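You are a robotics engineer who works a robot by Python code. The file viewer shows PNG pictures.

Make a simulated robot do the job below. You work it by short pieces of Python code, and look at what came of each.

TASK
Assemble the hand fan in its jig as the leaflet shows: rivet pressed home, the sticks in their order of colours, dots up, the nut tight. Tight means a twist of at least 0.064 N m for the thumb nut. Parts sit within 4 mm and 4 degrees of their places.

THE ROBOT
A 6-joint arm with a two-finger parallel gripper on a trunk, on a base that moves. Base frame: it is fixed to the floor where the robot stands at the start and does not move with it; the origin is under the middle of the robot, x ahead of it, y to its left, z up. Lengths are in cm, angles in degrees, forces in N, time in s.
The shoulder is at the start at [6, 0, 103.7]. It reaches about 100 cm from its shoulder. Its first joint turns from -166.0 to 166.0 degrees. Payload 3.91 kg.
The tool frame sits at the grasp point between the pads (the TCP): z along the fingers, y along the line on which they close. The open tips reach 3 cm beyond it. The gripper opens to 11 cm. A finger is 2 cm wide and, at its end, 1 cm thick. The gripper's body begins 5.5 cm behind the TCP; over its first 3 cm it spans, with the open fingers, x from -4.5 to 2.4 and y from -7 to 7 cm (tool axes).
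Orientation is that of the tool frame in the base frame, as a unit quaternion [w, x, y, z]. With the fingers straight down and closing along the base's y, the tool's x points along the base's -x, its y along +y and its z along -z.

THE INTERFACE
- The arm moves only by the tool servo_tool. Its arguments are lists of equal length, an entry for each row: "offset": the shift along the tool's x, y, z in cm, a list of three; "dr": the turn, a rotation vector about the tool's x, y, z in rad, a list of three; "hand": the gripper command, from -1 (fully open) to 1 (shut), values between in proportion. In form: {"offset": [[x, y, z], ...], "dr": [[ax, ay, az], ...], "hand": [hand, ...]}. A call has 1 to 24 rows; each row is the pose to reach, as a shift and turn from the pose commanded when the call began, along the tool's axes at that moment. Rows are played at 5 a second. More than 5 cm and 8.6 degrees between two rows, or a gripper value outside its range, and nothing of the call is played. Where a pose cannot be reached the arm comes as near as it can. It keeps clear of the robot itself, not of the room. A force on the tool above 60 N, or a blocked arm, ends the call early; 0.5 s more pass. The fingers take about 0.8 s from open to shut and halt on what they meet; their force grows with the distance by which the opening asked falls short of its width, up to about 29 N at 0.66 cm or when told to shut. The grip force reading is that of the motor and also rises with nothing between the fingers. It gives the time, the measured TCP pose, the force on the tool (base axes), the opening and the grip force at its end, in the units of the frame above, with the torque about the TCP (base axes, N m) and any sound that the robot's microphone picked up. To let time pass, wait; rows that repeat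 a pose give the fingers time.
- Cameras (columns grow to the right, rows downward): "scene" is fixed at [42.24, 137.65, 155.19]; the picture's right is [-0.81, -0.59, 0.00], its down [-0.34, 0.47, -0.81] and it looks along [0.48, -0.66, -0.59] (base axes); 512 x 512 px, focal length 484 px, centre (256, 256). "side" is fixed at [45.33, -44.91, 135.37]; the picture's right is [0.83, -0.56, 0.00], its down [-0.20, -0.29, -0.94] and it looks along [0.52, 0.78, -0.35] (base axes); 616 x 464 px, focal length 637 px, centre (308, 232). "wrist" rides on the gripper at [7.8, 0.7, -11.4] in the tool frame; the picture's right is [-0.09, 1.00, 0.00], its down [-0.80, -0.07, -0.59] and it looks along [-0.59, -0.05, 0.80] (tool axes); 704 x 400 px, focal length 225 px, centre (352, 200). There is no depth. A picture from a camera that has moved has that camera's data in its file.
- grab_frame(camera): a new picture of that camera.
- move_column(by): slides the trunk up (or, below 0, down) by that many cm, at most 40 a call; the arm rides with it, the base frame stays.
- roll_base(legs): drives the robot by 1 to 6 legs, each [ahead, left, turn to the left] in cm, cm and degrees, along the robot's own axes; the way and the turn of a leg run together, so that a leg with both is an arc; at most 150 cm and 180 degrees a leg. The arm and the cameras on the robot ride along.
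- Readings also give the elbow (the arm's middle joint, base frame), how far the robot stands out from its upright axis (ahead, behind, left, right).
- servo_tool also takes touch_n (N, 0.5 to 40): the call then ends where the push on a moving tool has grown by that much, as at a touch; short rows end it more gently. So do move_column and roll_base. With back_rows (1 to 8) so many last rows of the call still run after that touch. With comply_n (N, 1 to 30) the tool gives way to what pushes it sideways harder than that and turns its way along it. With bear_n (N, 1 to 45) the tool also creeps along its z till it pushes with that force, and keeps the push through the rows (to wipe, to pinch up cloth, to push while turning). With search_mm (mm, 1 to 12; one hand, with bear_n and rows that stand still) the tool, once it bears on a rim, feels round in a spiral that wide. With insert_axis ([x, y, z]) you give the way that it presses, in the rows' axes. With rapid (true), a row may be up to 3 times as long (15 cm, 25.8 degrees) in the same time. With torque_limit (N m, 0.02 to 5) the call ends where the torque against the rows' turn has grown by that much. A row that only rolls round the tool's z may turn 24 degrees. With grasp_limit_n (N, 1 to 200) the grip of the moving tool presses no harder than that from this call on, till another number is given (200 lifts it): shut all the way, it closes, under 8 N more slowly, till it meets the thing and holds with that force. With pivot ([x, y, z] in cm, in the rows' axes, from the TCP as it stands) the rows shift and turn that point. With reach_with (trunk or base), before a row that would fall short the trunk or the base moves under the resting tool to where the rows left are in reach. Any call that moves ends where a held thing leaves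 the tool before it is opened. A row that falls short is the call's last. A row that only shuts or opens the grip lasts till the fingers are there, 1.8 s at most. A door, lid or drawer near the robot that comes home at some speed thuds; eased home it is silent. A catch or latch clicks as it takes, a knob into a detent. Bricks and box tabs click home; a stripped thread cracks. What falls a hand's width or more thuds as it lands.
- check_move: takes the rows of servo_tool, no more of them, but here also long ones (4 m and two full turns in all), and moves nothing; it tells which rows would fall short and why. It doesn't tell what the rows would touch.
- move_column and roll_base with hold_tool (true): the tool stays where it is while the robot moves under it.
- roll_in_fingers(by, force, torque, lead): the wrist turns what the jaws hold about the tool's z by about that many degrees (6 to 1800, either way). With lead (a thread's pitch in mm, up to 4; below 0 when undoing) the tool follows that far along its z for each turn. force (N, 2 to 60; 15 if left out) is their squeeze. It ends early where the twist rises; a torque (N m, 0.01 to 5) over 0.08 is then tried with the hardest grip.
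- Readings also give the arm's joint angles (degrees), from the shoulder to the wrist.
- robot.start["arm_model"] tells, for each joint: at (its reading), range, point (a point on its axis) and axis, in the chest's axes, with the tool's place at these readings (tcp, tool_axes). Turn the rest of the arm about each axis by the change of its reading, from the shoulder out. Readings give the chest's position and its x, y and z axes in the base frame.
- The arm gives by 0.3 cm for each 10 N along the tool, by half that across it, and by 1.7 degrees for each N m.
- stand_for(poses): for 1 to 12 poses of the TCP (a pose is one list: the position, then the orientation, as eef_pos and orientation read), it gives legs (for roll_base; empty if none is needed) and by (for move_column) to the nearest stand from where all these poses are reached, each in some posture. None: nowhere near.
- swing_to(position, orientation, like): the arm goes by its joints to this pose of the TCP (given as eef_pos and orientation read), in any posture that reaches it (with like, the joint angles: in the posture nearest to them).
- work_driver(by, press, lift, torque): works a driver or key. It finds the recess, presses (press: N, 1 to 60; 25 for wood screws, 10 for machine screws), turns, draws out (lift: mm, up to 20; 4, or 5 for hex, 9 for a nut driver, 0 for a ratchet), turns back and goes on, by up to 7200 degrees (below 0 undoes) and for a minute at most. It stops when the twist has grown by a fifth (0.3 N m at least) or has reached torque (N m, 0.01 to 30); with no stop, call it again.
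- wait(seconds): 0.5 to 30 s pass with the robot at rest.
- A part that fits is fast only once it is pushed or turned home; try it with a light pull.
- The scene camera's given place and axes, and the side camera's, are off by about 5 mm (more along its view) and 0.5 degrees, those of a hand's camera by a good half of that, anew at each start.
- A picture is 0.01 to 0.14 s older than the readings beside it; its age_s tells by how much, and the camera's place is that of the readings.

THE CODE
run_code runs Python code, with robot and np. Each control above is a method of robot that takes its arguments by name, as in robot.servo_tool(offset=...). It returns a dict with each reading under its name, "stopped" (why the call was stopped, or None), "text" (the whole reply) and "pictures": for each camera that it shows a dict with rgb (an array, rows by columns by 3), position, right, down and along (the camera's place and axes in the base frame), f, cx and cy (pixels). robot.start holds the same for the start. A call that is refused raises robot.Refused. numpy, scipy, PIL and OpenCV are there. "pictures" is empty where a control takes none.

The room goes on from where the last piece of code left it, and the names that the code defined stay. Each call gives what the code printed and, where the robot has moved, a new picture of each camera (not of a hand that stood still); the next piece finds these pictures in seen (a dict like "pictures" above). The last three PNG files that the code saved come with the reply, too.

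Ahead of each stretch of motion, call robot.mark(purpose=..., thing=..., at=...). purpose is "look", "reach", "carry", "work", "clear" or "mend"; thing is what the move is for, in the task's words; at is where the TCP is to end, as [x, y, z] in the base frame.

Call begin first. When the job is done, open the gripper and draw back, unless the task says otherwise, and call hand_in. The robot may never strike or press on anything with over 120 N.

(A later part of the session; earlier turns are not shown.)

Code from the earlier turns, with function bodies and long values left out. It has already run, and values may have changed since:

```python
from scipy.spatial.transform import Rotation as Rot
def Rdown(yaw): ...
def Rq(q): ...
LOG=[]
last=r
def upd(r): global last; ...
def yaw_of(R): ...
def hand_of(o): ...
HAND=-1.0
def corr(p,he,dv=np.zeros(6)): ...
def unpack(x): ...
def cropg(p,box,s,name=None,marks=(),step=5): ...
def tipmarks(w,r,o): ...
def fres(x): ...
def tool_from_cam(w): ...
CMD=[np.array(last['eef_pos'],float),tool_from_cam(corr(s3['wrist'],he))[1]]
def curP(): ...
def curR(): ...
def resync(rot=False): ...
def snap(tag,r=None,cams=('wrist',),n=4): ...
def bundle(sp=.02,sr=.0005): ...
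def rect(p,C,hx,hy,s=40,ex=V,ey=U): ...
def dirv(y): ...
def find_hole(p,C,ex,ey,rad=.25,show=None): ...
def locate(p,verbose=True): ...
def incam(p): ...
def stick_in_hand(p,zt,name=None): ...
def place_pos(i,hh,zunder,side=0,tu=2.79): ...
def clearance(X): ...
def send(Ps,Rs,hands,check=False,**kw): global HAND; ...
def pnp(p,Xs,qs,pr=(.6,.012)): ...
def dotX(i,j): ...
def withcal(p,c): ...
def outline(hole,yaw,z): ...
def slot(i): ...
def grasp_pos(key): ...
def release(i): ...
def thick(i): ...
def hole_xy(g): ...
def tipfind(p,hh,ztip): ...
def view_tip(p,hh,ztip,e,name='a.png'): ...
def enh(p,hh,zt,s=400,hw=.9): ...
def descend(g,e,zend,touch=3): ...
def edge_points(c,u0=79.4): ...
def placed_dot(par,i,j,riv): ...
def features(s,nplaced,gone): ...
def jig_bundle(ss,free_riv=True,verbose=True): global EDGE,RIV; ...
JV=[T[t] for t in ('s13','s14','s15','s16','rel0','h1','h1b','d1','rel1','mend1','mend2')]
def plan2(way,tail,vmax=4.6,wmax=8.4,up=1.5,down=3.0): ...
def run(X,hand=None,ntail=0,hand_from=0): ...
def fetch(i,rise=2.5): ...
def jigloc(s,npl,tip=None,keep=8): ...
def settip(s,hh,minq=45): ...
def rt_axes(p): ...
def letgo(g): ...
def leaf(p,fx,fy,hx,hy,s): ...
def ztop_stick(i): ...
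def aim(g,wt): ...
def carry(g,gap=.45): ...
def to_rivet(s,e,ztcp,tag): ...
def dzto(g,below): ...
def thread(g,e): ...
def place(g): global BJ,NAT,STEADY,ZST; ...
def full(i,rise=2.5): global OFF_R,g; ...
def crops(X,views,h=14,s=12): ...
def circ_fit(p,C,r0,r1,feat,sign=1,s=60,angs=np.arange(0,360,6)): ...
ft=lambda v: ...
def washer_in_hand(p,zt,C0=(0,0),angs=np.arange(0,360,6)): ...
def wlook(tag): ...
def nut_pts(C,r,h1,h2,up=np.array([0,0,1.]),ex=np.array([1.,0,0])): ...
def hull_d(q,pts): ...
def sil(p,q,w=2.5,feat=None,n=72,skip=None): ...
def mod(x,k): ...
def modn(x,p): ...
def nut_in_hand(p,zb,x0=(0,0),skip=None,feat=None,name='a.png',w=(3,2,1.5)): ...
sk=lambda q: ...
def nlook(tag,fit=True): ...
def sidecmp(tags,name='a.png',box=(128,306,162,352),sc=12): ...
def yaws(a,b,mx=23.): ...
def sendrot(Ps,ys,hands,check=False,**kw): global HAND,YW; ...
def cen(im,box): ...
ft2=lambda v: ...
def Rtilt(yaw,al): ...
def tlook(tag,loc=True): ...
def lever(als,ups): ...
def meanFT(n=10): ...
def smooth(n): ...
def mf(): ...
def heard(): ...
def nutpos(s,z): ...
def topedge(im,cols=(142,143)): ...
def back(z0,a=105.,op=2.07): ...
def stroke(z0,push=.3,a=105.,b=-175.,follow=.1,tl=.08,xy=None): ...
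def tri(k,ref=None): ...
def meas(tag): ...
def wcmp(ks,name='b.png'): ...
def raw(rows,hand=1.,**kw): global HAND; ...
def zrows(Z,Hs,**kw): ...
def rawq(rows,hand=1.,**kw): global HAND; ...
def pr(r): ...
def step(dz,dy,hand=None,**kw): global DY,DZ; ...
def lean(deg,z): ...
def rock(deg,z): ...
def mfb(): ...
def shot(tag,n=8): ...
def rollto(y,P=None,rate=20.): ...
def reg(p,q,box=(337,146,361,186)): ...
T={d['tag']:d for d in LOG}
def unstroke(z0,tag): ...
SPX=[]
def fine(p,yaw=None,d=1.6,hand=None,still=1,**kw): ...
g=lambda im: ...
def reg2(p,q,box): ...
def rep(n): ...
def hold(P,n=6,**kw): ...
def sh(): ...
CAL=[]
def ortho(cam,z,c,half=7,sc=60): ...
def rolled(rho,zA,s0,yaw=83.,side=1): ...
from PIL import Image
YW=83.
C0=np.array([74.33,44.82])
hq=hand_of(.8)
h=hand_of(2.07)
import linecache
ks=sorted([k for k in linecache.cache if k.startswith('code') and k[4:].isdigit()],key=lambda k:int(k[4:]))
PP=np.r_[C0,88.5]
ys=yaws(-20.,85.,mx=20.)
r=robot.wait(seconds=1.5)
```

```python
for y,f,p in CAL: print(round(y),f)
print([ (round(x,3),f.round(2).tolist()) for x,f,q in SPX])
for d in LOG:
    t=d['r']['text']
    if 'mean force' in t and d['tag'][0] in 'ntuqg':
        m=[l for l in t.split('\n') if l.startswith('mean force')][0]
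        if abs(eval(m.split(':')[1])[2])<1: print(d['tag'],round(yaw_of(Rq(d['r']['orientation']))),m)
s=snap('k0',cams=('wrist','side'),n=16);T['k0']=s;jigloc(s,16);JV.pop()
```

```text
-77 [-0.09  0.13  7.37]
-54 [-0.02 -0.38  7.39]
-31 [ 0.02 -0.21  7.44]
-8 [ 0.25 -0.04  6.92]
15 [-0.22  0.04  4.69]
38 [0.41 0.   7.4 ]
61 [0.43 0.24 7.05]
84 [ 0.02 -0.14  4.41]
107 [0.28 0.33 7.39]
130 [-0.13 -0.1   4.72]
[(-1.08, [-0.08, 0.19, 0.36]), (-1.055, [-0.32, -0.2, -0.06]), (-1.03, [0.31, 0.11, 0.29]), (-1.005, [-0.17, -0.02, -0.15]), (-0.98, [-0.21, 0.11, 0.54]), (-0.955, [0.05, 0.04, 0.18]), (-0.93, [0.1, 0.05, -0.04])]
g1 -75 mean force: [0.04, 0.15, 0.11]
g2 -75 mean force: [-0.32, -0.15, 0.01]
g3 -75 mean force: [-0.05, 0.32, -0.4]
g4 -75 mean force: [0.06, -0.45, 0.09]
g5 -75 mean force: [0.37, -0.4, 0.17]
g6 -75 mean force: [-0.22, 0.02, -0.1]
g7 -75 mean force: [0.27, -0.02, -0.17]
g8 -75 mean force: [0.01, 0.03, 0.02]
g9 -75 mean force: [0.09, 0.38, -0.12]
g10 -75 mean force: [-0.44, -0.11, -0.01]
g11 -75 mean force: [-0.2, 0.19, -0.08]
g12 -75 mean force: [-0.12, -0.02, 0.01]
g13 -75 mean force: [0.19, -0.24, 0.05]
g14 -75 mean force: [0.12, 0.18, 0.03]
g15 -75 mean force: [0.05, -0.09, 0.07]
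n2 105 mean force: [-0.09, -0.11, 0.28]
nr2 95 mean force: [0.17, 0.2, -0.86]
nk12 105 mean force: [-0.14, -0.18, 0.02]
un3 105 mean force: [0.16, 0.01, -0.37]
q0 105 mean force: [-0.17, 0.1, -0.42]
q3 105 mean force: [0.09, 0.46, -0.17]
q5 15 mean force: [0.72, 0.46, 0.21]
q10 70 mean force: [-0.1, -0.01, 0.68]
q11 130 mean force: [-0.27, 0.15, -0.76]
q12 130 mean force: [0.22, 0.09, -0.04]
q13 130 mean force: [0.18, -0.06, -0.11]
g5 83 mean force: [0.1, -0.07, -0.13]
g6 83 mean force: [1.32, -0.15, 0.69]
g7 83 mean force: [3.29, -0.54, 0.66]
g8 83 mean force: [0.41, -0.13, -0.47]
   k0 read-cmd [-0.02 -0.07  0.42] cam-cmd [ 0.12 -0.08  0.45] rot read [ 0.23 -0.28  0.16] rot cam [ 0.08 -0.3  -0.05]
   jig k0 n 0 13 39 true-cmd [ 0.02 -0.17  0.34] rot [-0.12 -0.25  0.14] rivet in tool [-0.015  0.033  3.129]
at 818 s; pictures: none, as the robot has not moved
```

```python
robot.mark(purpose='work',thing='thumb nut',at=(PP+[-.03,.07,0]).round(2).tolist())
def fmean(sec=1.5):
    r=robot.wait(seconds=sec);upd(r);return mfb()
f=mfb();NUL=[]
for i in range(4):
    PP=PP+np.r_[np.clip(f[:2]/35,-.04,.04),0]
    r=sendrot([PP]*2,[YW]*2,[1]*2);hd=heard();f=fmean();NUL.append((PP.copy(),f))
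    print(PP.round(3),f,last['eef_pos'],last['joint angles'],hd,heard())
    if np.hypot(*f[:2])<.4 or hd or heard(): break
```

```text
[74.316 44.857 88.5  ] [-0.57  1.31  7.86] [74.31, 44.75, 88.92] [47.6, 46.5, 0.0, 115.7, 1.0, 17.7, -148.4] [] []
[74.299 44.894 88.5  ] [-0.52 -0.09 10.44] [74.31, 44.76, 88.92] [47.6, 46.5, 0.0, 115.8, 0.9, 17.5, -148.3] [] []
[74.285 44.892 88.5  ] [-0.55  0.03 10.49] [74.31, 44.76, 88.92] [47.6, 46.5, 0.0, 115.8, 0.9, 17.5, -148.3] [] []
[74.269 44.893 88.5  ] [ 0.58 -1.44  7.5 ] [74.29, 44.79, 88.92] [47.5, 46.5, 0.0, 115.9, 0.7, 17.3, -148.1] [] []
at 826 s; pictures: scene, wrist, side
```

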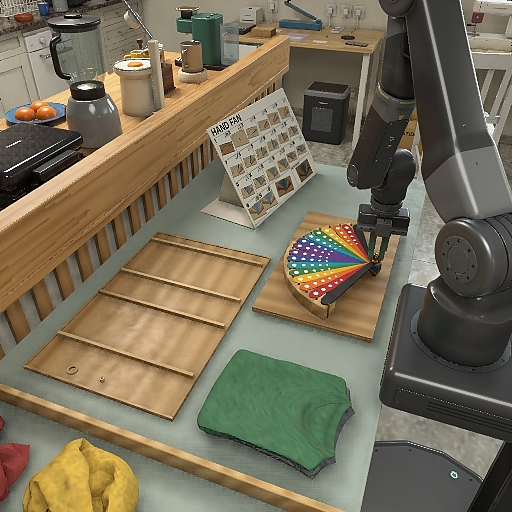

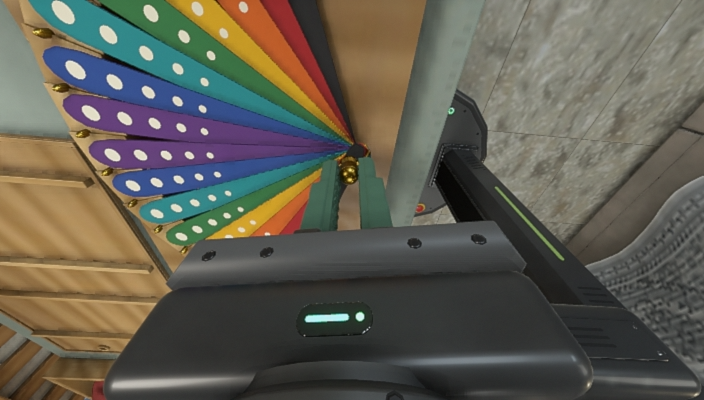

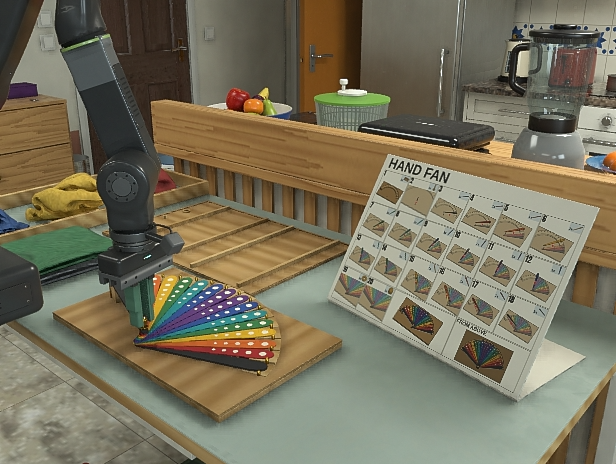

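```python
AM=robot.start['arm_model']
print(AM)
print({k:v for k,v in last.items() if k not in('pictures','text')})
```

```text
{'at': [-3.55, 24.7, 0.0, 89.15, -0.02, 66.14, 3.58], 'range': [[-164.0, 164.0], [-84.0, 118.0], [0.0, 0.0], [2.0, 152.0], [-164.0, 164.0], [-115.0, 115.0], [-172.0, 172.0]], 'point': [[5.92, 0.0, -17.98], [5.91, 0.0, 0.02], [11.28, 0.33, 11.74], [19.27, 0.83, 41.18], [27.78, 1.36, 31.96], [50.54, -3.76, 22.08], [50.55, -3.76, 15.08]], 'axis': [[0.0009, 0.0, -1.0], [-0.0619, 0.9981, 0.0], [0.0, 0.0, 0.0], [-0.0619, 0.9981, 0.0], [0.9132, 0.0566, -0.4036], [-0.062, 0.9981, -0.0004], [0.001, -0.0003, -1.0]], 'slides': [False, False, False, False, False, False, False], 'tcp': [50.56, -3.76, 1.58], 'tool_axes': [[-1.0, 0.0004, -0.001], [0.0004, 1.0, -0.0003], [0.001, -0.0003, -1.0]]}
{'stopped': None, 'time_s': 825.6, 'eef_pos': [74.29, 44.79, 88.92], 'orientation': [-0.003, 0.845, -0.535, 0.003], 'force': [0.7, -2.3, 7.3], 'mean force': [0.58, -1.44, 7.5], 'ft_torque': [-0.07, -0.01, -0.02], 'opening': 1.35, 'grip_force': 28.8, 'joint angles': [47.5, 46.5, 0.0, 115.9, 0.7, 17.3, -148.1], 'elbow': [72.66, 53.65, 145.77], 'trunk travel left (down, up)': [-53.7, 0.3], 'robot x, y, heading': [43.26, 66.65, 15.5], 'stands out': [34.7, 28.0, 28.0, 39.6], 'chest position': [43.09, 66.66, 112.1], 'chest axes': [[0.9642, 0.2653, -0.0003], [-0.2653, 0.9642, 0.0011], [0.0006, -0.001, 1.0]]}
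at 826 s; pictures: none, as the robot has not moved
```

```python
q_at=np.array(AM['at']);PT=np.array(AM['point']);AXS=np.array(AM['axis']);JI=[0,1,3,4,5,6]
CHP=np.array([43.15,66.68,112.12]);CHR=Rot.from_euler('z',15.39,degrees=True).as_matrix()
def fk(q6):
    R=np.eye(3);t=np.zeros(3);ax=[];pt=[]
    for j,qq in zip(JI,q6):
        a=AXS[j]/np.linalg.norm(AXS[j]);ax.append(CHR@R@a);pt.append(CHP+CHR@(R@PT[j]+t))
        Q=Rot.from_rotvec(a*np.radians(qq-q_at[j])).as_matrix()
        t=t+R@(PT[j]-Q@PT[j]);R=R@Q
    return CHP+CHR@(R@np.array(AM['tcp'])+t),CHR@R@Rot.from_matrix(np.array(AM['tool_axes']).T).as_matrix(),np.array(ax),np.array(pt)
q0=np.array(last['joint angles'])[JI]
p,R,ax,pt=fk(q0);print(p,yaw_of(R),R[:,2]);print(pt.round(1));print(ax.round(3))
DP=np.array(last['eef_pos'])-p
def ik(P,R,q=None):
    q=(q0 if q is None else q).copy()
    for _ in range(30):
        p,Rr,ax,pt=fk(q);e=np.r_[P-DP-p,Rot.from_matrix(R@Rr.T).as_rotvec()]
        J=np.vstack([np.cross(ax,p-pt).T,ax.T]);d=np.degrees(np.linalg.solve(J,e));q+=d*min(1,20/np.abs(d).max())
        if np.abs(d).max()<1e-7: break
    return q
nutp=p+[0,0,-2.9]
ST=360/4096
print('nut shift per step');print((np.cross(ax,nutp-pt)*np.radians(ST)).round(3))
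Pl=[np.array([74.33,44.82,88.5])]+[n[0] for n in NUL]
qs=np.array([ik(P,CMD[1]) for P in Pl]);print(qs.round(3));print(((qs-qs[0])/ST).round(2))
for y in (115,60,0,-60,-120,-180): print(y,((ik(Pl[0],Rdown(y),q0+[0,0,0,0,0,115-y])-qs[0])/ST).round(2))
```

```text
[74.155 44.771 89.023] 115.32494684156588 [ 0.007  0.001 -1.   ]
[[ 48.9  68.3  94.1]
 [ 48.8  68.2 112.1]
 [ 72.3  53.5 145.4]
 [ 71.2  54.2 132.9]
 [ 74.   44.8 109.5]
 [ 74.1  44.8 102.5]]
[[ 0.001  0.    -1.   ]
 [ 0.532  0.847  0.001]
 [ 0.532  0.847  0.001]
 [ 0.257 -0.16  -0.953]
 [ 0.541  0.841  0.004]
 [ 0.007  0.001 -1.   ]]
nut shift per step
[[-0.036 -0.039 -0.   ]
 [-0.034  0.021 -0.052]
 [-0.077  0.048 -0.009]
 [-0.002  0.014 -0.003]
 [-0.03   0.019 -0.   ]
 [-0.     0.    -0.   ]]
[[  47.272   47.274  115.807   -0.132   16.949 -146.752]
 [  47.232   47.264  115.865   -0.132   16.9   -146.712]
 [  47.192   47.254  115.927   -0.133   16.849 -146.672]
 [  47.209   47.251  115.942   -0.133   16.836 -146.689]
 [  47.222   47.248  115.962   -0.133   16.82  -146.702]]
[[ 0.    0.    0.    0.    0.    0.  ]
 [-0.46 -0.11  0.67 -0.   -0.55  0.46]
 [-0.9  -0.23  1.37 -0.01 -1.14  0.91]
 [-0.71 -0.26  1.54 -0.01 -1.28  0.72]
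 [-0.57 -0.3   1.77 -0.01 -1.47  0.58]]
115 [0. 0. 0. 0. 0. 0.]
60 [  0.03   0.02  -0.09   0.     0.08 625.74]
0 [   0.13    0.02   -0.13    0.      0.11 1308.31]
-60 [   0.2     0.01   -0.07    0.      0.06 1990.91]
-120 [   0.17   -0.      0.03   -0.     -0.02 2673.61]
-180 [   0.07   -0.01    0.07   -0.     -0.06 3356.37]
at 826 s; pictures: none, as the robot has not moved
```

```python
f=mfb()
for i in range(5):
    PP=PP+np.r_[np.clip(f[:2]/60,-.025,.025),0]
    r=sendrot([PP]*2,[YW]*2,[1]*2);hd=heard();f=fmean(1.2);NUL.append((PP.copy(),f))
    print(PP.round(3),((ik(PP,CMD[1])-qs[0])/ST).round(2),f,last['joint angles'],last['chest position'],hd,heard())
    if np.hypot(*f[:2])<.62 or hd or heard(): break
```

```text
[74.279 44.869 88.5  ] [-0.27 -0.22  1.33 -0.01 -1.11  0.28] [ 0.6  -1.4   7.74] [47.5, 46.5, 0.0, 115.9, 0.8, 17.3, -148.1] [43.09, 66.66, 112.1] [] []
[74.289 44.845 88.5  ] [ 0.01 -0.15  0.89 -0.01 -0.74 -0.  ] [-0.33 -0.2   7.77] [47.6, 46.5, 0.0, 115.8, 0.9, 17.5, -148.2] [43.08, 66.68, 112.1] [] []
at 829 s; pictures: scene, wrist, side
```

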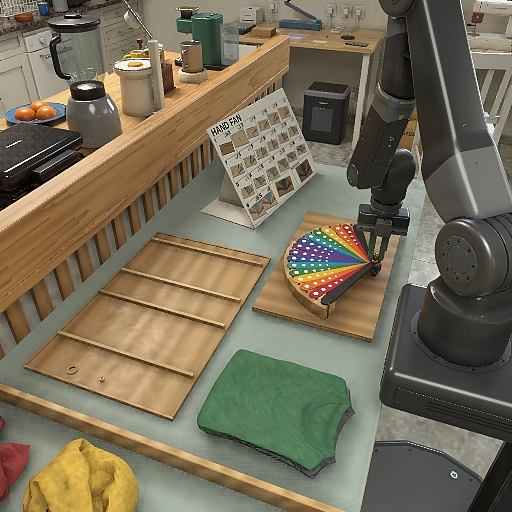

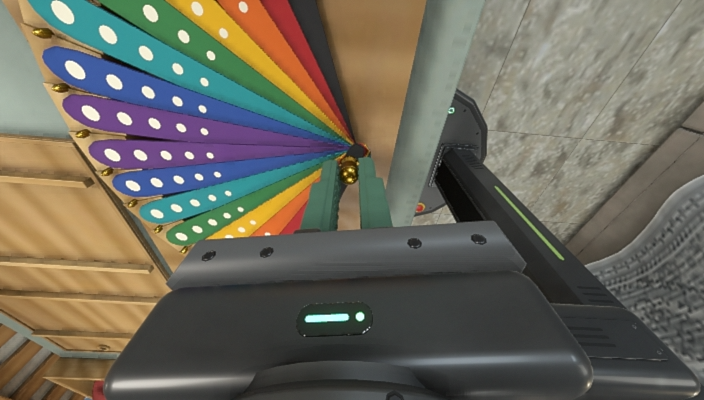

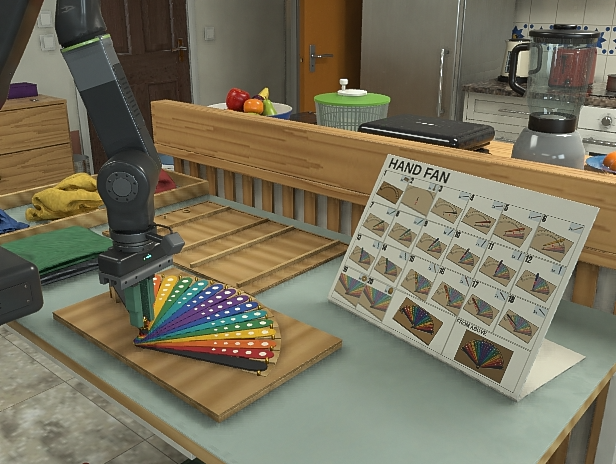

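```python
robot.mark(purpose='work',thing='thumb nut',at=PP.round(2).tolist())
CW=[]
def cw(step,n=2,still=4):
    ys=list(np.linspace(YW,YW-step,n+1)[1:]);ys+=[ys[-1]]*still
    r=sendrot([PP]*len(ys),ys,[HAND]*len(ys));f=mfb();CW.append((YW,f,r['ft_torque'],heard()))
    print(round(YW,1),f,r['ft_torque'],r['joint angles'],heard(),r['stopped'] or '');return r
for st in (4,4,4,6,8,10,15,20):
    cw(st)
    if heard() or np.hypot(*mfb()[:2])>1.6: break
```

```text
111.0 [0.26 0.52 7.69] [0.03, -0.02, -0.01] [47.4, 46.5, 0.0, 115.9, 0.0, 17.5, -143.4] [] 
107.0 [-0.01  0.03  7.13] [0.0, 0.02, 0.0] [47.5, 46.5, 0.0, 115.8, 0.6, 17.6, -139.8] [] 
103.0 [1.71 1.61 7.47] [0.0, -0.02, 0.0] [47.8, 46.5, 0.0, 115.7, 1.3, 17.6, -136.9] []
at 833 s; pictures: scene, wrist, side
```

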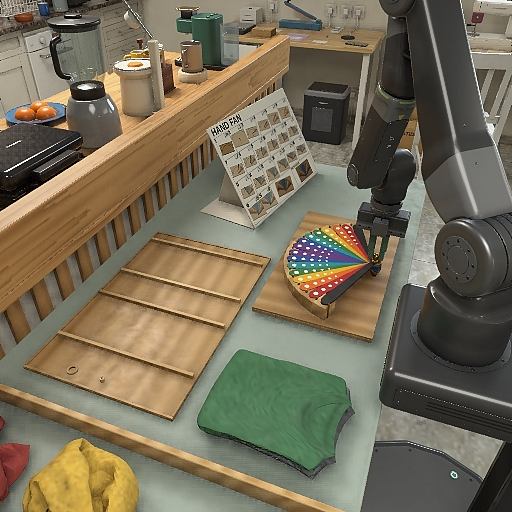

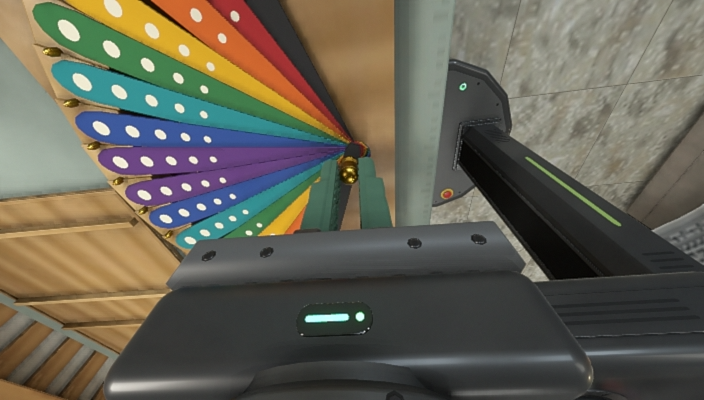

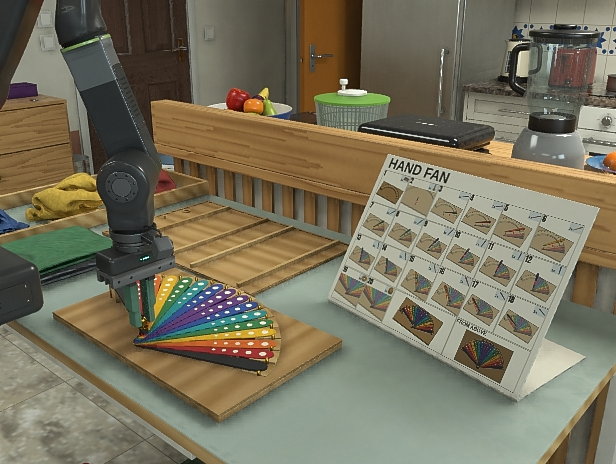

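```python
for st in (1,1,1,1):
    cw(st,n=1)
    if heard(): break
```

```text
102.0 [1.75 2.08 7.7 ] [0.08, -0.04, 0.05] [47.6, 46.5, 0.0, 115.8, 0.4, 17.6, -134.8] [] 
101.0 [1.48 1.96 7.48] [0.02, -0.04, -0.03] [47.6, 46.5, 0.0, 115.8, 0.8, 17.6, -134.2] [] 
100.0 [0.41 0.92 7.43] [0.02, -0.01, -0.02] [47.7, 46.6, 0.0, 115.7, 1.2, 17.6, -133.9] ['heard: pop']
at 836 s; pictures: scene, wrist, side
```

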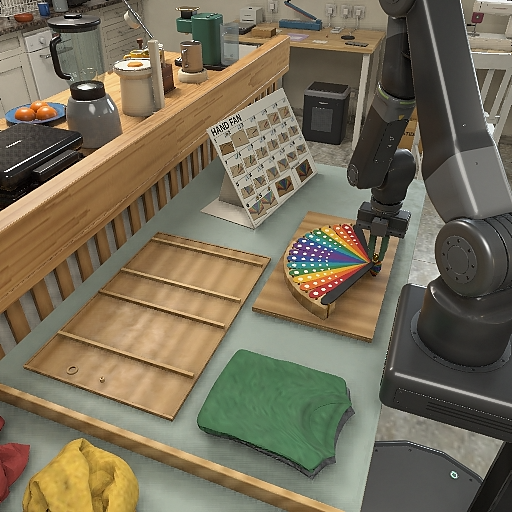

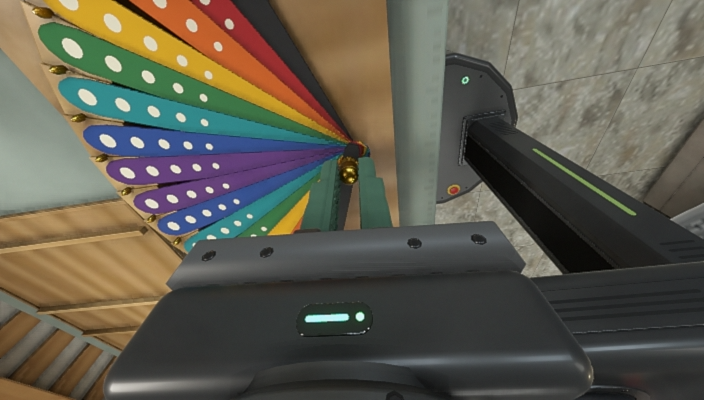

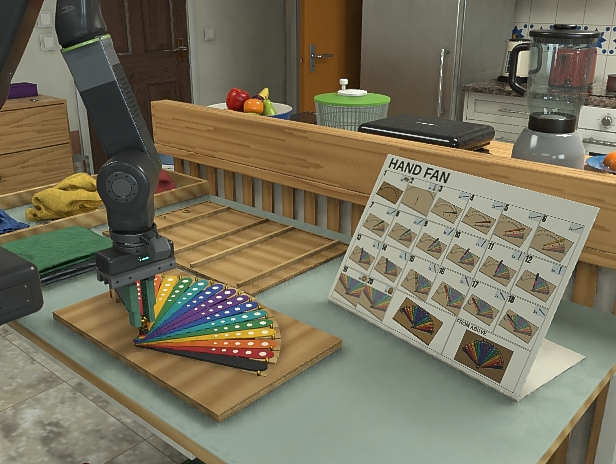

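```python
robot.mark(purpose='mend',thing='rivet',at=PP.round(2).tolist())
def resnap(ycatch,depth=100.):
    a=list(yaws(YW,ycatch-depth,mx=20.)) if YW>ycatch-depth else []
    y0=a[-1] if a else YW
    b=list(yaws(y0,ycatch-4,mx=20.))
    r=sendrot([PP]*len(a+b),a+b,[1]*len(a+b));pr(r)
    while YW<min(132,ycatch+30) and not heard():
        y=YW+5;r=sendrot([PP]*2,[y,y],[1]*2);pr(r)
    return bool(heard())
print(resnap(100.))
print(fmean(1.))
```

```text
839.1 95.8 [74.16, 44.86, 88.97] [-0.3, -0.1, 9.0] [-0.03, -0.03, 0.0] 1.35 29.0 [] 
839.7 101.4 [74.15, 44.89, 88.97] [-0.9, 0.1, 6.7] [0.03, 0.05, -0.02] 1.35 29.0 [] 
840.2 106.3 [74.16, 44.9, 88.98] [-1.1, 0.9, 7.6] [-0.06, 0.0, 0.0] 1.35 29.0 ['heard: snap'] 
True
[-0.08  0.35  7.94]
at 841 s; pictures: scene, wrist, side
```

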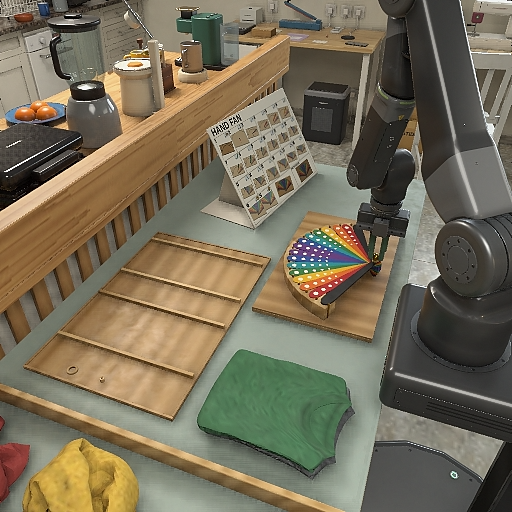

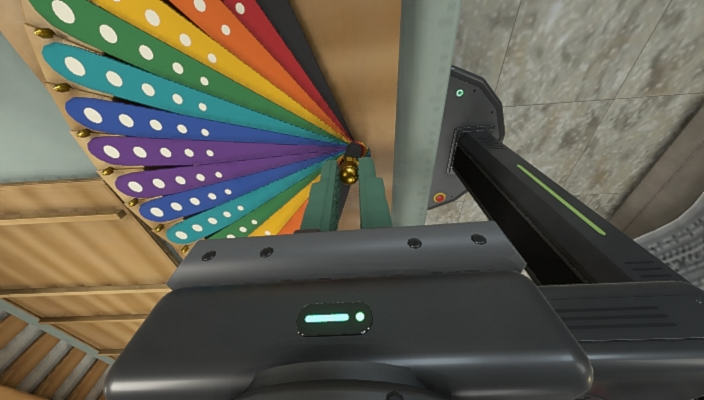

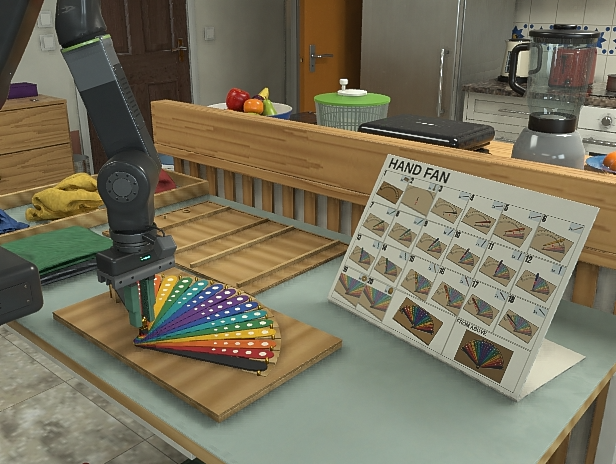

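```python
robot.mark(purpose='work',thing='thumb nut',at=PP.round(2).tolist())
def null(tol=.55,nmax=5):
    global PP
    f=fmean(1.);print('   check',f,heard())
    for i in range(nmax):
        if np.hypot(*f[:2])<tol or heard(): break
        PP=PP+np.r_[np.clip(f[:2]/50,-.025,.025),0]
        r=sendrot([PP]*8,[YW]*8,[HAND]*8);f=mfb();NUL.append((PP.copy(),f));print('   null',PP.round(3),f,heard())
    return f
for st in (2,2,2,2,2,2,1.5,1,1,1,1,1,1.5):
    cw(st,n=1,still=5)
    if heard(): break
    if np.hypot(*mfb()[:2])>.75:
        f=null()
        if heard() or np.hypot(*f[:2])>.8: break
```

```text
104.0 [0.06 0.08 7.62] [0.0, 0.02, 0.0] [47.5, 46.6, 0.0, 115.8, 0.6, 17.6, -137.3] [] 
102.0 [-0.03  0.11 10.57] [-0.04, -0.01, 0.0] [47.5, 46.6, 0.0, 115.8, 0.6, 17.5, -135.2] [] 
100.0 [-0.04 -0.04  7.83] [-0.04, 0.03, 0.0] [47.5, 46.6, 0.0, 115.8, 0.6, 17.5, -133.2] [] 
98.0 [1.38 1.22 7.56] [0.02, 0.0, -0.01] [47.6, 46.6, 0.0, 115.8, 0.9, 17.5, -131.5] [] 
   check [1.48 1.55 7.42] []
   null [74.314 44.87  88.5  ] [-0.12  0.52  7.8 ] []
96.0 [-0.16 -0.02  7.81] [0.01, 0.0, -0.05] [47.5, 46.6, 0.0, 115.8, 0.6, 17.6, -129.1] [] 
94.0 [ 1.54  1.49 10.78] [0.02, -0.03, -0.01] [47.7, 46.6, 0.0, 115.7, 1.0, 17.6, -127.5] [] 
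   check [ 1.22  1.89 10.58] []
   null [74.338 44.895 88.5  ] [-0.1   0.06  7.46] []
92.5 [-0.27  0.18  7.5 ] [-0.01, 0.0, 0.01] [47.6, 46.6, 0.0, 115.7, 0.7, 17.6, -125.6] [] 
91.5 [-0.48  0.15  7.5 ] [-0.02, 0.06, 0.05] [47.6, 46.6, 0.0, 115.7, 0.7, 17.7, -124.8] [] 
90.5 [-0.55  0.46  7.34] [-0.01, 0.02, 0.03] [47.6, 46.6, 0.0, 115.6, 0.9, 17.8, -123.8] ['heard: pop']
at 858 s; pictures: scene, wrist, side
```

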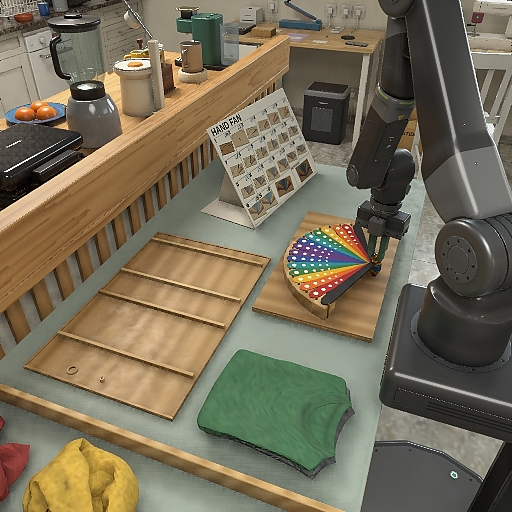

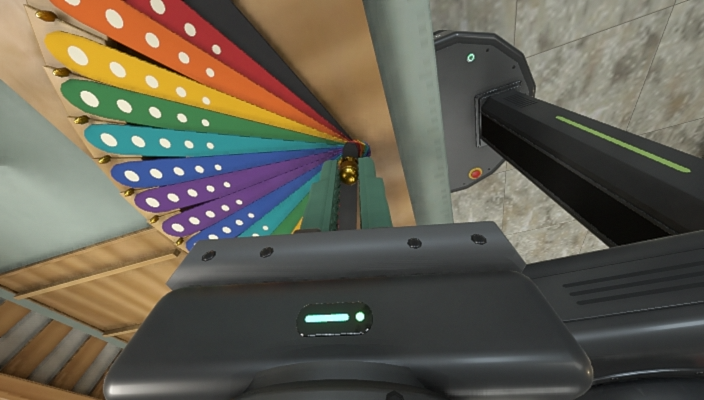

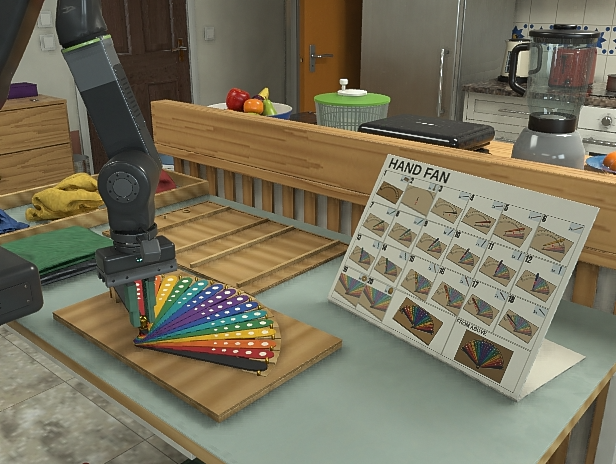

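```python
robot.mark(purpose='work',thing='thumb nut',at=[74.31,44.84,88.35])
C0=np.array([74.31,44.84])
ys=yaws(YW,-200.);n=len(ys);p0=PP.copy();p1=np.r_[C0,88.45]
r=sendrot([p0+(p1-p0)*(i+1)/n for i in range(n)],list(ys),[1]*n);pr(r)
h=hand_of(2.07)
def turn(z0):
    ys=yaws(-200.,130.)
    r=sendrot([np.r_[C0,z0]]*(2+len(ys)),[-200.,-200.]+list(ys),[1,h]+[h]*len(ys))
    if r['stopped'] or heard(): pr(r);return False
    ys=yaws(130.,-200.);n=len(ys)
    Ps=[np.r_[C0,z0],np.r_[C0,z0-.17]]+[np.r_[C0,z0-.3-.06*(i+1)/n] for i in range(n)]
    r=sendrot(Ps,[130.,130.]+list(ys),[1]*len(Ps),torque_limit=.06);pr(r)
    return not(r['stopped'] or heard())
for z0 in (88.76,88.70,88.64):
    if not turn(z0): break
else:
    ys=yaws(-200.,105.)
    r=sendrot([np.r_[C0,88.6]]*(2+len(ys)),[-200.,-200.]+list(ys),[1,h]+[h]*len(ys));pr(r)
    s=meas('f0');JV.pop();sidecmp(['g13x','v1','w2','f0'])
```

```text
861.5 160.4 [74.13, 44.77, 88.87] [0.4, 0.4, 8.0] [0.06, -0.02, 0.0] 1.35 28.8 [] 
870.1 160.5 [74.23, 44.7, 88.89] [-0.5, 0.7, 7.6] [0.02, 0.02, 0.02] 1.36 29.1 [] 
878.7 160.5 [74.17, 44.67, 88.81] [-0.8, 0.1, 8.1] [0.01, 0.02, -0.01] 1.4 29.4 [] 
887.4 160.4 [74.22, 44.72, 88.89] [0.2, 0.4, 7.3] [0.05, 0.02, 0.01] 1.35 29.0 [] 
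891.5 105.5 [74.27, 44.67, 88.89] [-0.8, 0.0, -0.1] [0.02, 0.02, -0.01] 2.03 0.1 [] 
   f0 read-cmd [-0.04 -0.17  0.29] cam-cmd [ 0.01 -0.01  0.04] rot read [0.07 0.09 0.53] rot cam [-0.02  0.09  0.41]
   jig f0 n 0 12 40 true-cmd [-0.03 -0.21  0.02] rot [-0.11  0.14  0.1 ] rivet in tool [-0.003 -0.048  2.909]
   NUT f0 [ 0.141 -0.007] 316.05 dv,dz [-0.014 -0.151]
at 892 s; pictures: scene, wrist, side, a.png
```

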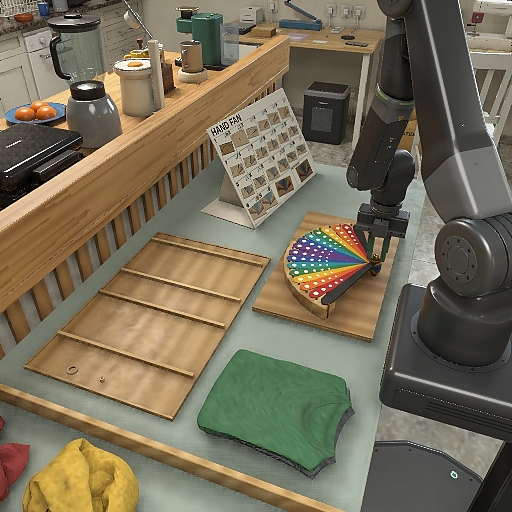

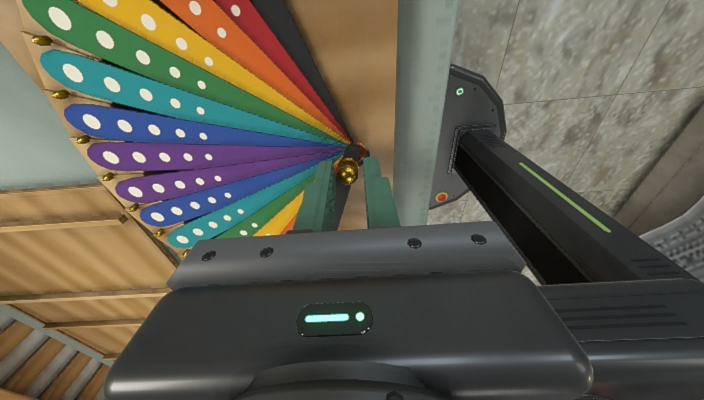

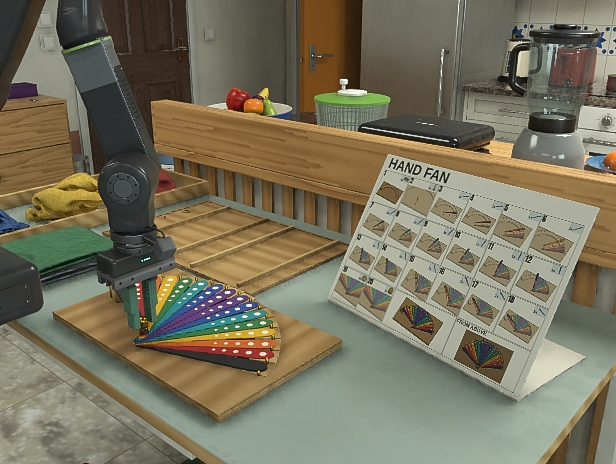

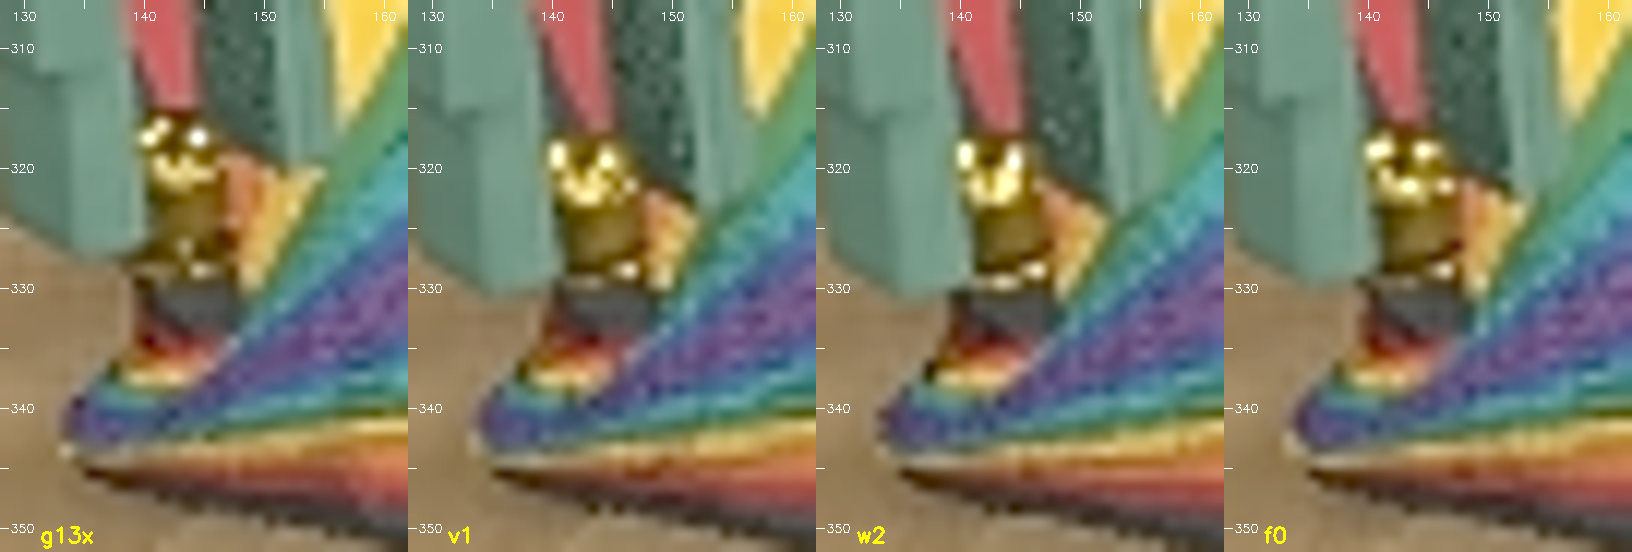

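```python
robot.mark(purpose='work',thing='thumb nut',at=[74.31,44.84,88.2])
z0=88.6
ys=yaws(105.,-200.);n=len(ys)
Ps=[np.r_[C0,z0],np.r_[C0,z0-.17]]+[np.r_[C0,z0-.32-.06*(i+1)/n] for i in range(n)]
t0_=last['time_s'];r=sendrot(Ps,[105.,105.]+list(ys),[1]*len(Ps),torque_limit=.06);pr(r);print(r['time_s']-t0_)
if not r['stopped']:
    t0_=r['time_s'];ok=turn(88.55);print(last['time_s']-t0_)
    if ok:
        ys=yaws(-200.,105.)
        r=sendrot([np.r_[C0,88.52]]*(2+len(ys)),[-200.,-200.]+list(ys),[1,h]+[h]*len(ys));pr(r)
        s=meas('f1');JV.pop();sidecmp(['f0','v1','w2','f1'])
```

```text
896.6 160.3 [74.25, 44.74, 88.86] [0.8, 0.7, 7.0] [0.07, 0.0, 0.01] 1.39 29.2 [] 
5.100000000000023
907.8 160.4 [74.23, 44.72, 88.64] [1.3, 2.0, 7.2] [0.05, -0.06, 0.0] 1.34 28.9 [] 
11.199999999999932
912.0 105.5 [74.28, 44.68, 88.74] [-0.3, -0.3, 0.1] [0.04, 0.0, -0.02] 2.04 0.0 [] 
   f1 read-cmd [-0.03 -0.16  0.22] cam-cmd [ 0.06 -0.11 -0.01] rot read [ 0.18 -0.14  0.53] rot cam [-0.09 -0.04  0.27]
   jig f1 n 0 12 40 true-cmd [ 0.02 -0.28  0.07] rot [-0.07  0.22  0.49] rivet in tool [-0.076 -0.026  2.885]
   NUT f1 [0.139 0.01 ] 316.6 dv,dz [ 0.072 -0.297]
at 912 s; pictures: scene, wrist, side, a.png
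```

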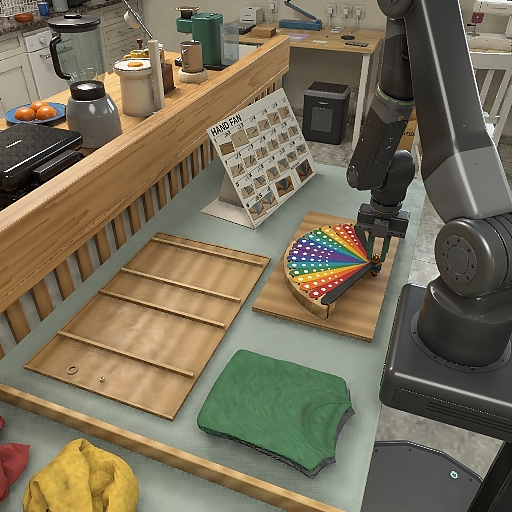

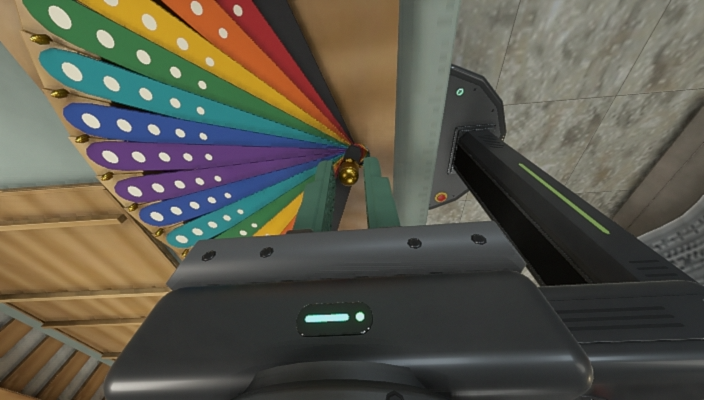

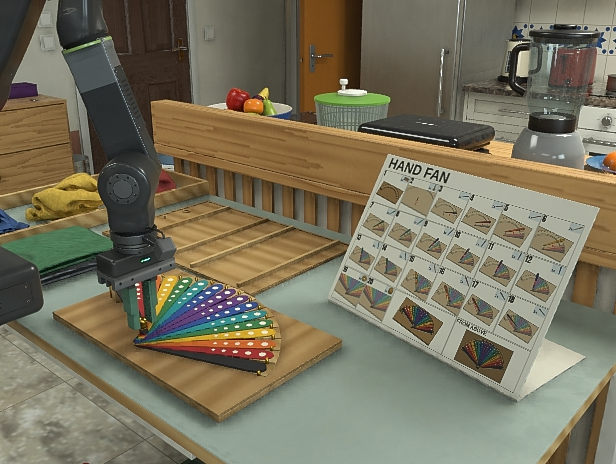

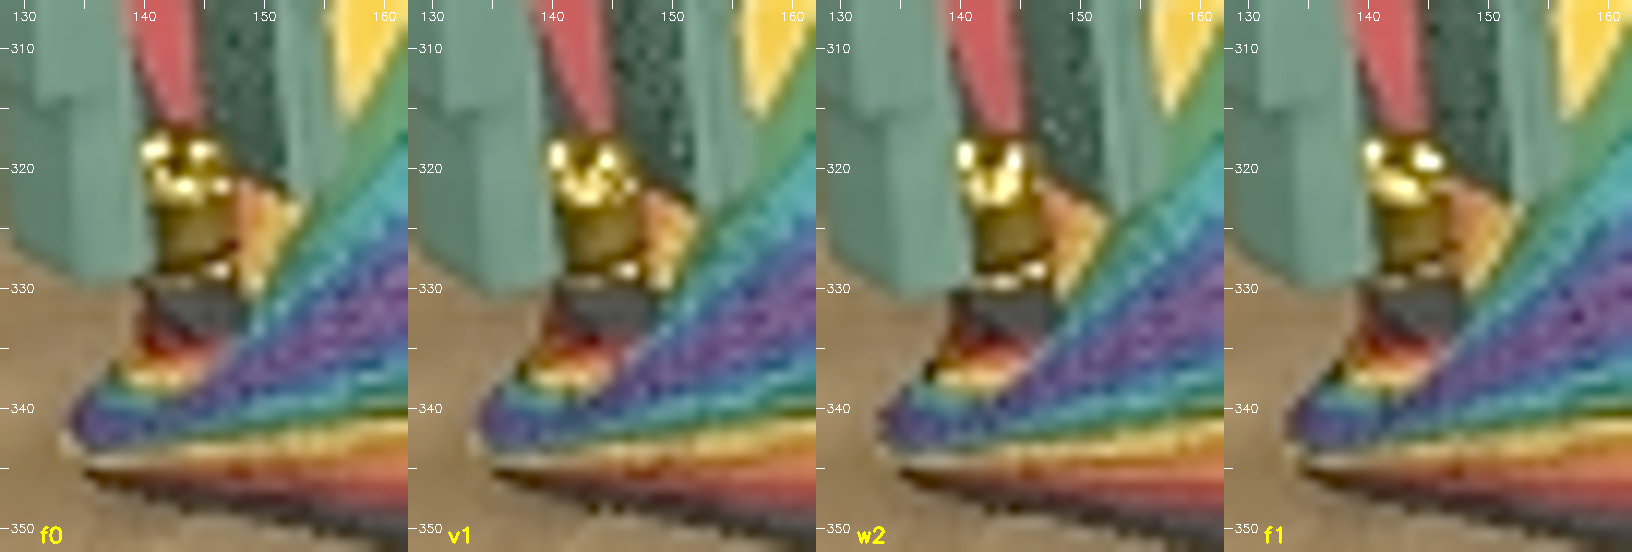

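```python
robot.mark(purpose='reach',thing='thumb nut',at=[74.32,44.86,89.25])
C0=np.array([74.32,44.86]);hs=hand_of(1.15)
r=zrows([89.0,89.6,89.9,89.9,89.75,89.5,89.24,89.24],[h,h,h]+[hs]*5)
if 1.1<r['opening']<1.42 and 3<r['force'][2]<14:
    robot.mark(purpose='work',thing='thumb nut',at=[74.32,44.86,89.2])
    r=zrows([89.24,89.05,88.8,88.58,88.58],[1]*5,grasp_limit_n=200)
    if 1.0<r['opening']<1.42 and r['force'][2]>17:
        t0_=last['time_s'];y0=yaw_of(Rq(last['orientation']))
        r=raw([(0,3*(i+1)) for i in range(14)],torque_limit=.082);print(last['time_s']-t0_,r['stopped'],heard(),'turned',y0-yaw_of(Rq(last['orientation'])))
```

```text
t 914.2 P [74.29, 44.7, 89.69] uv [83.33 23.95] yaw 105.37 tilt [0.05 0.25] F [-0.8, 0.3, 7.2] T [0.02, 0.0, -0.01] open 1.18 gf 1.4 trunk [-53.7, 0.3] stop None
    ["joints allow a turn about the tool's z of: [310.0, -30.0]"]
    []
t 915.8 P [74.23, 44.68, 89.8] uv [83.26 23.95] yaw 105.21 tilt [0.32 0.04] F [0.2, -0.4, 32.5] T [0.06, -0.04, 0.04] open 0.02 gf 22.5 trunk [-53.7, 0.3] stop None
    ["joints allow a turn about the tool's z of: [310.0, -30.0]"]
    []
at 916 s; pictures: scene, wrist, side
```

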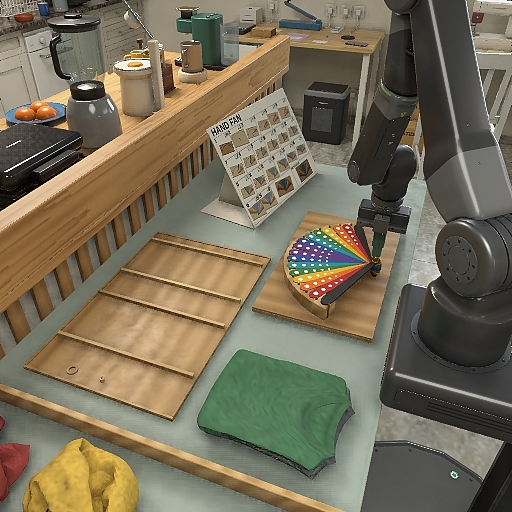

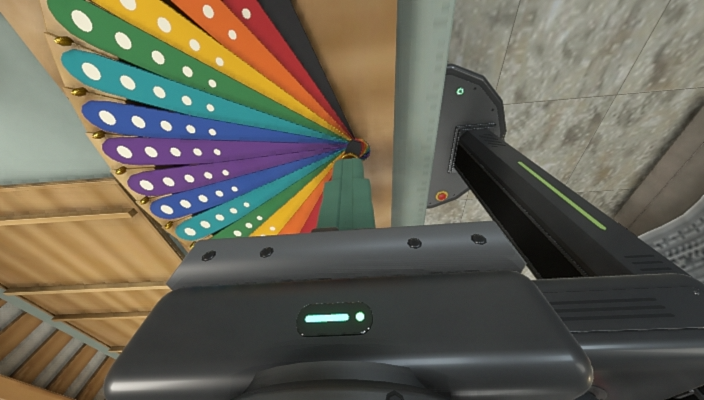

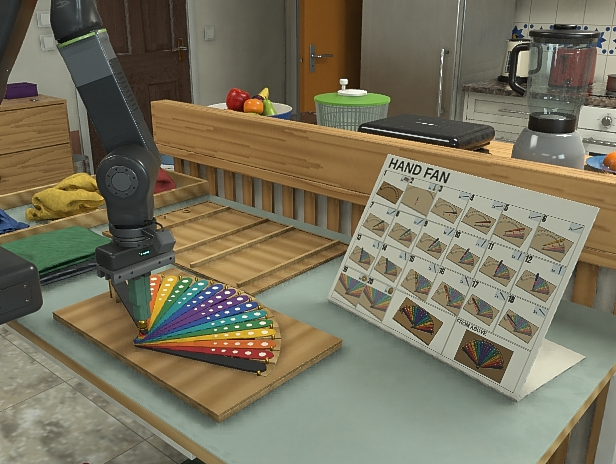

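```python
robot.mark(purpose='mend',thing='thumb nut',at=[74.32,44.86,89.2])
hs=hand_of(1.2)
r=zrows([89.1,89.6,89.95,89.95,89.75,89.4,89.05,88.75,88.6,88.6],[1,1,1]+[hs]*7)
if r['opening']>1.27:
    r=zrows([88.6,88.6,88.6],[1]*3,grasp_limit_n=200)
s=snap('f2',cams=('wrist','side'),n=6);T['f2']=s
o=[g(cropg(s['side'],(125,300,160,350),14)),g(cropg(s['wrist'],(335,142,370,192),14))]
Image.fromarray(np.hstack(o)).save('a.png')
```

```text
t 918.5 P [74.29, 44.67, 89.37] uv [83.32 23.92] yaw 105.37 tilt [0.21 0.27] F [-0.6, 0.1, 16.3] T [0.0, -0.01, -0.01] open 1.41 gf 7.7 trunk [-53.7, 0.3] stop None
    ["joints allow a turn about the tool's z of: [310.0, -30.0]"]
    []
t 919.3 P [74.32, 44.64, 89.37] uv [83.34 23.88] yaw 105.37 tilt [0.23 0.11] F [-0.9, 0.6, 18.0] T [0.06, 0.01, -0.01] open 1.31 gf 28.5 trunk [-53.7, 0.3] stop None
    ['mean force: [-0.34, -0.34, 15.79]', "joints allow a turn about the tool's z of: [310.0, -30.0]"]
    []
   f2 read-cmd [ 0.   -0.22  0.77] cam-cmd [ 0.12 -0.17  0.63] rot read [ 0.11 -0.23  0.37] rot cam [ 0.06 -0.12  0.23]
at 919 s; pictures: scene, wrist, side, a.png
```

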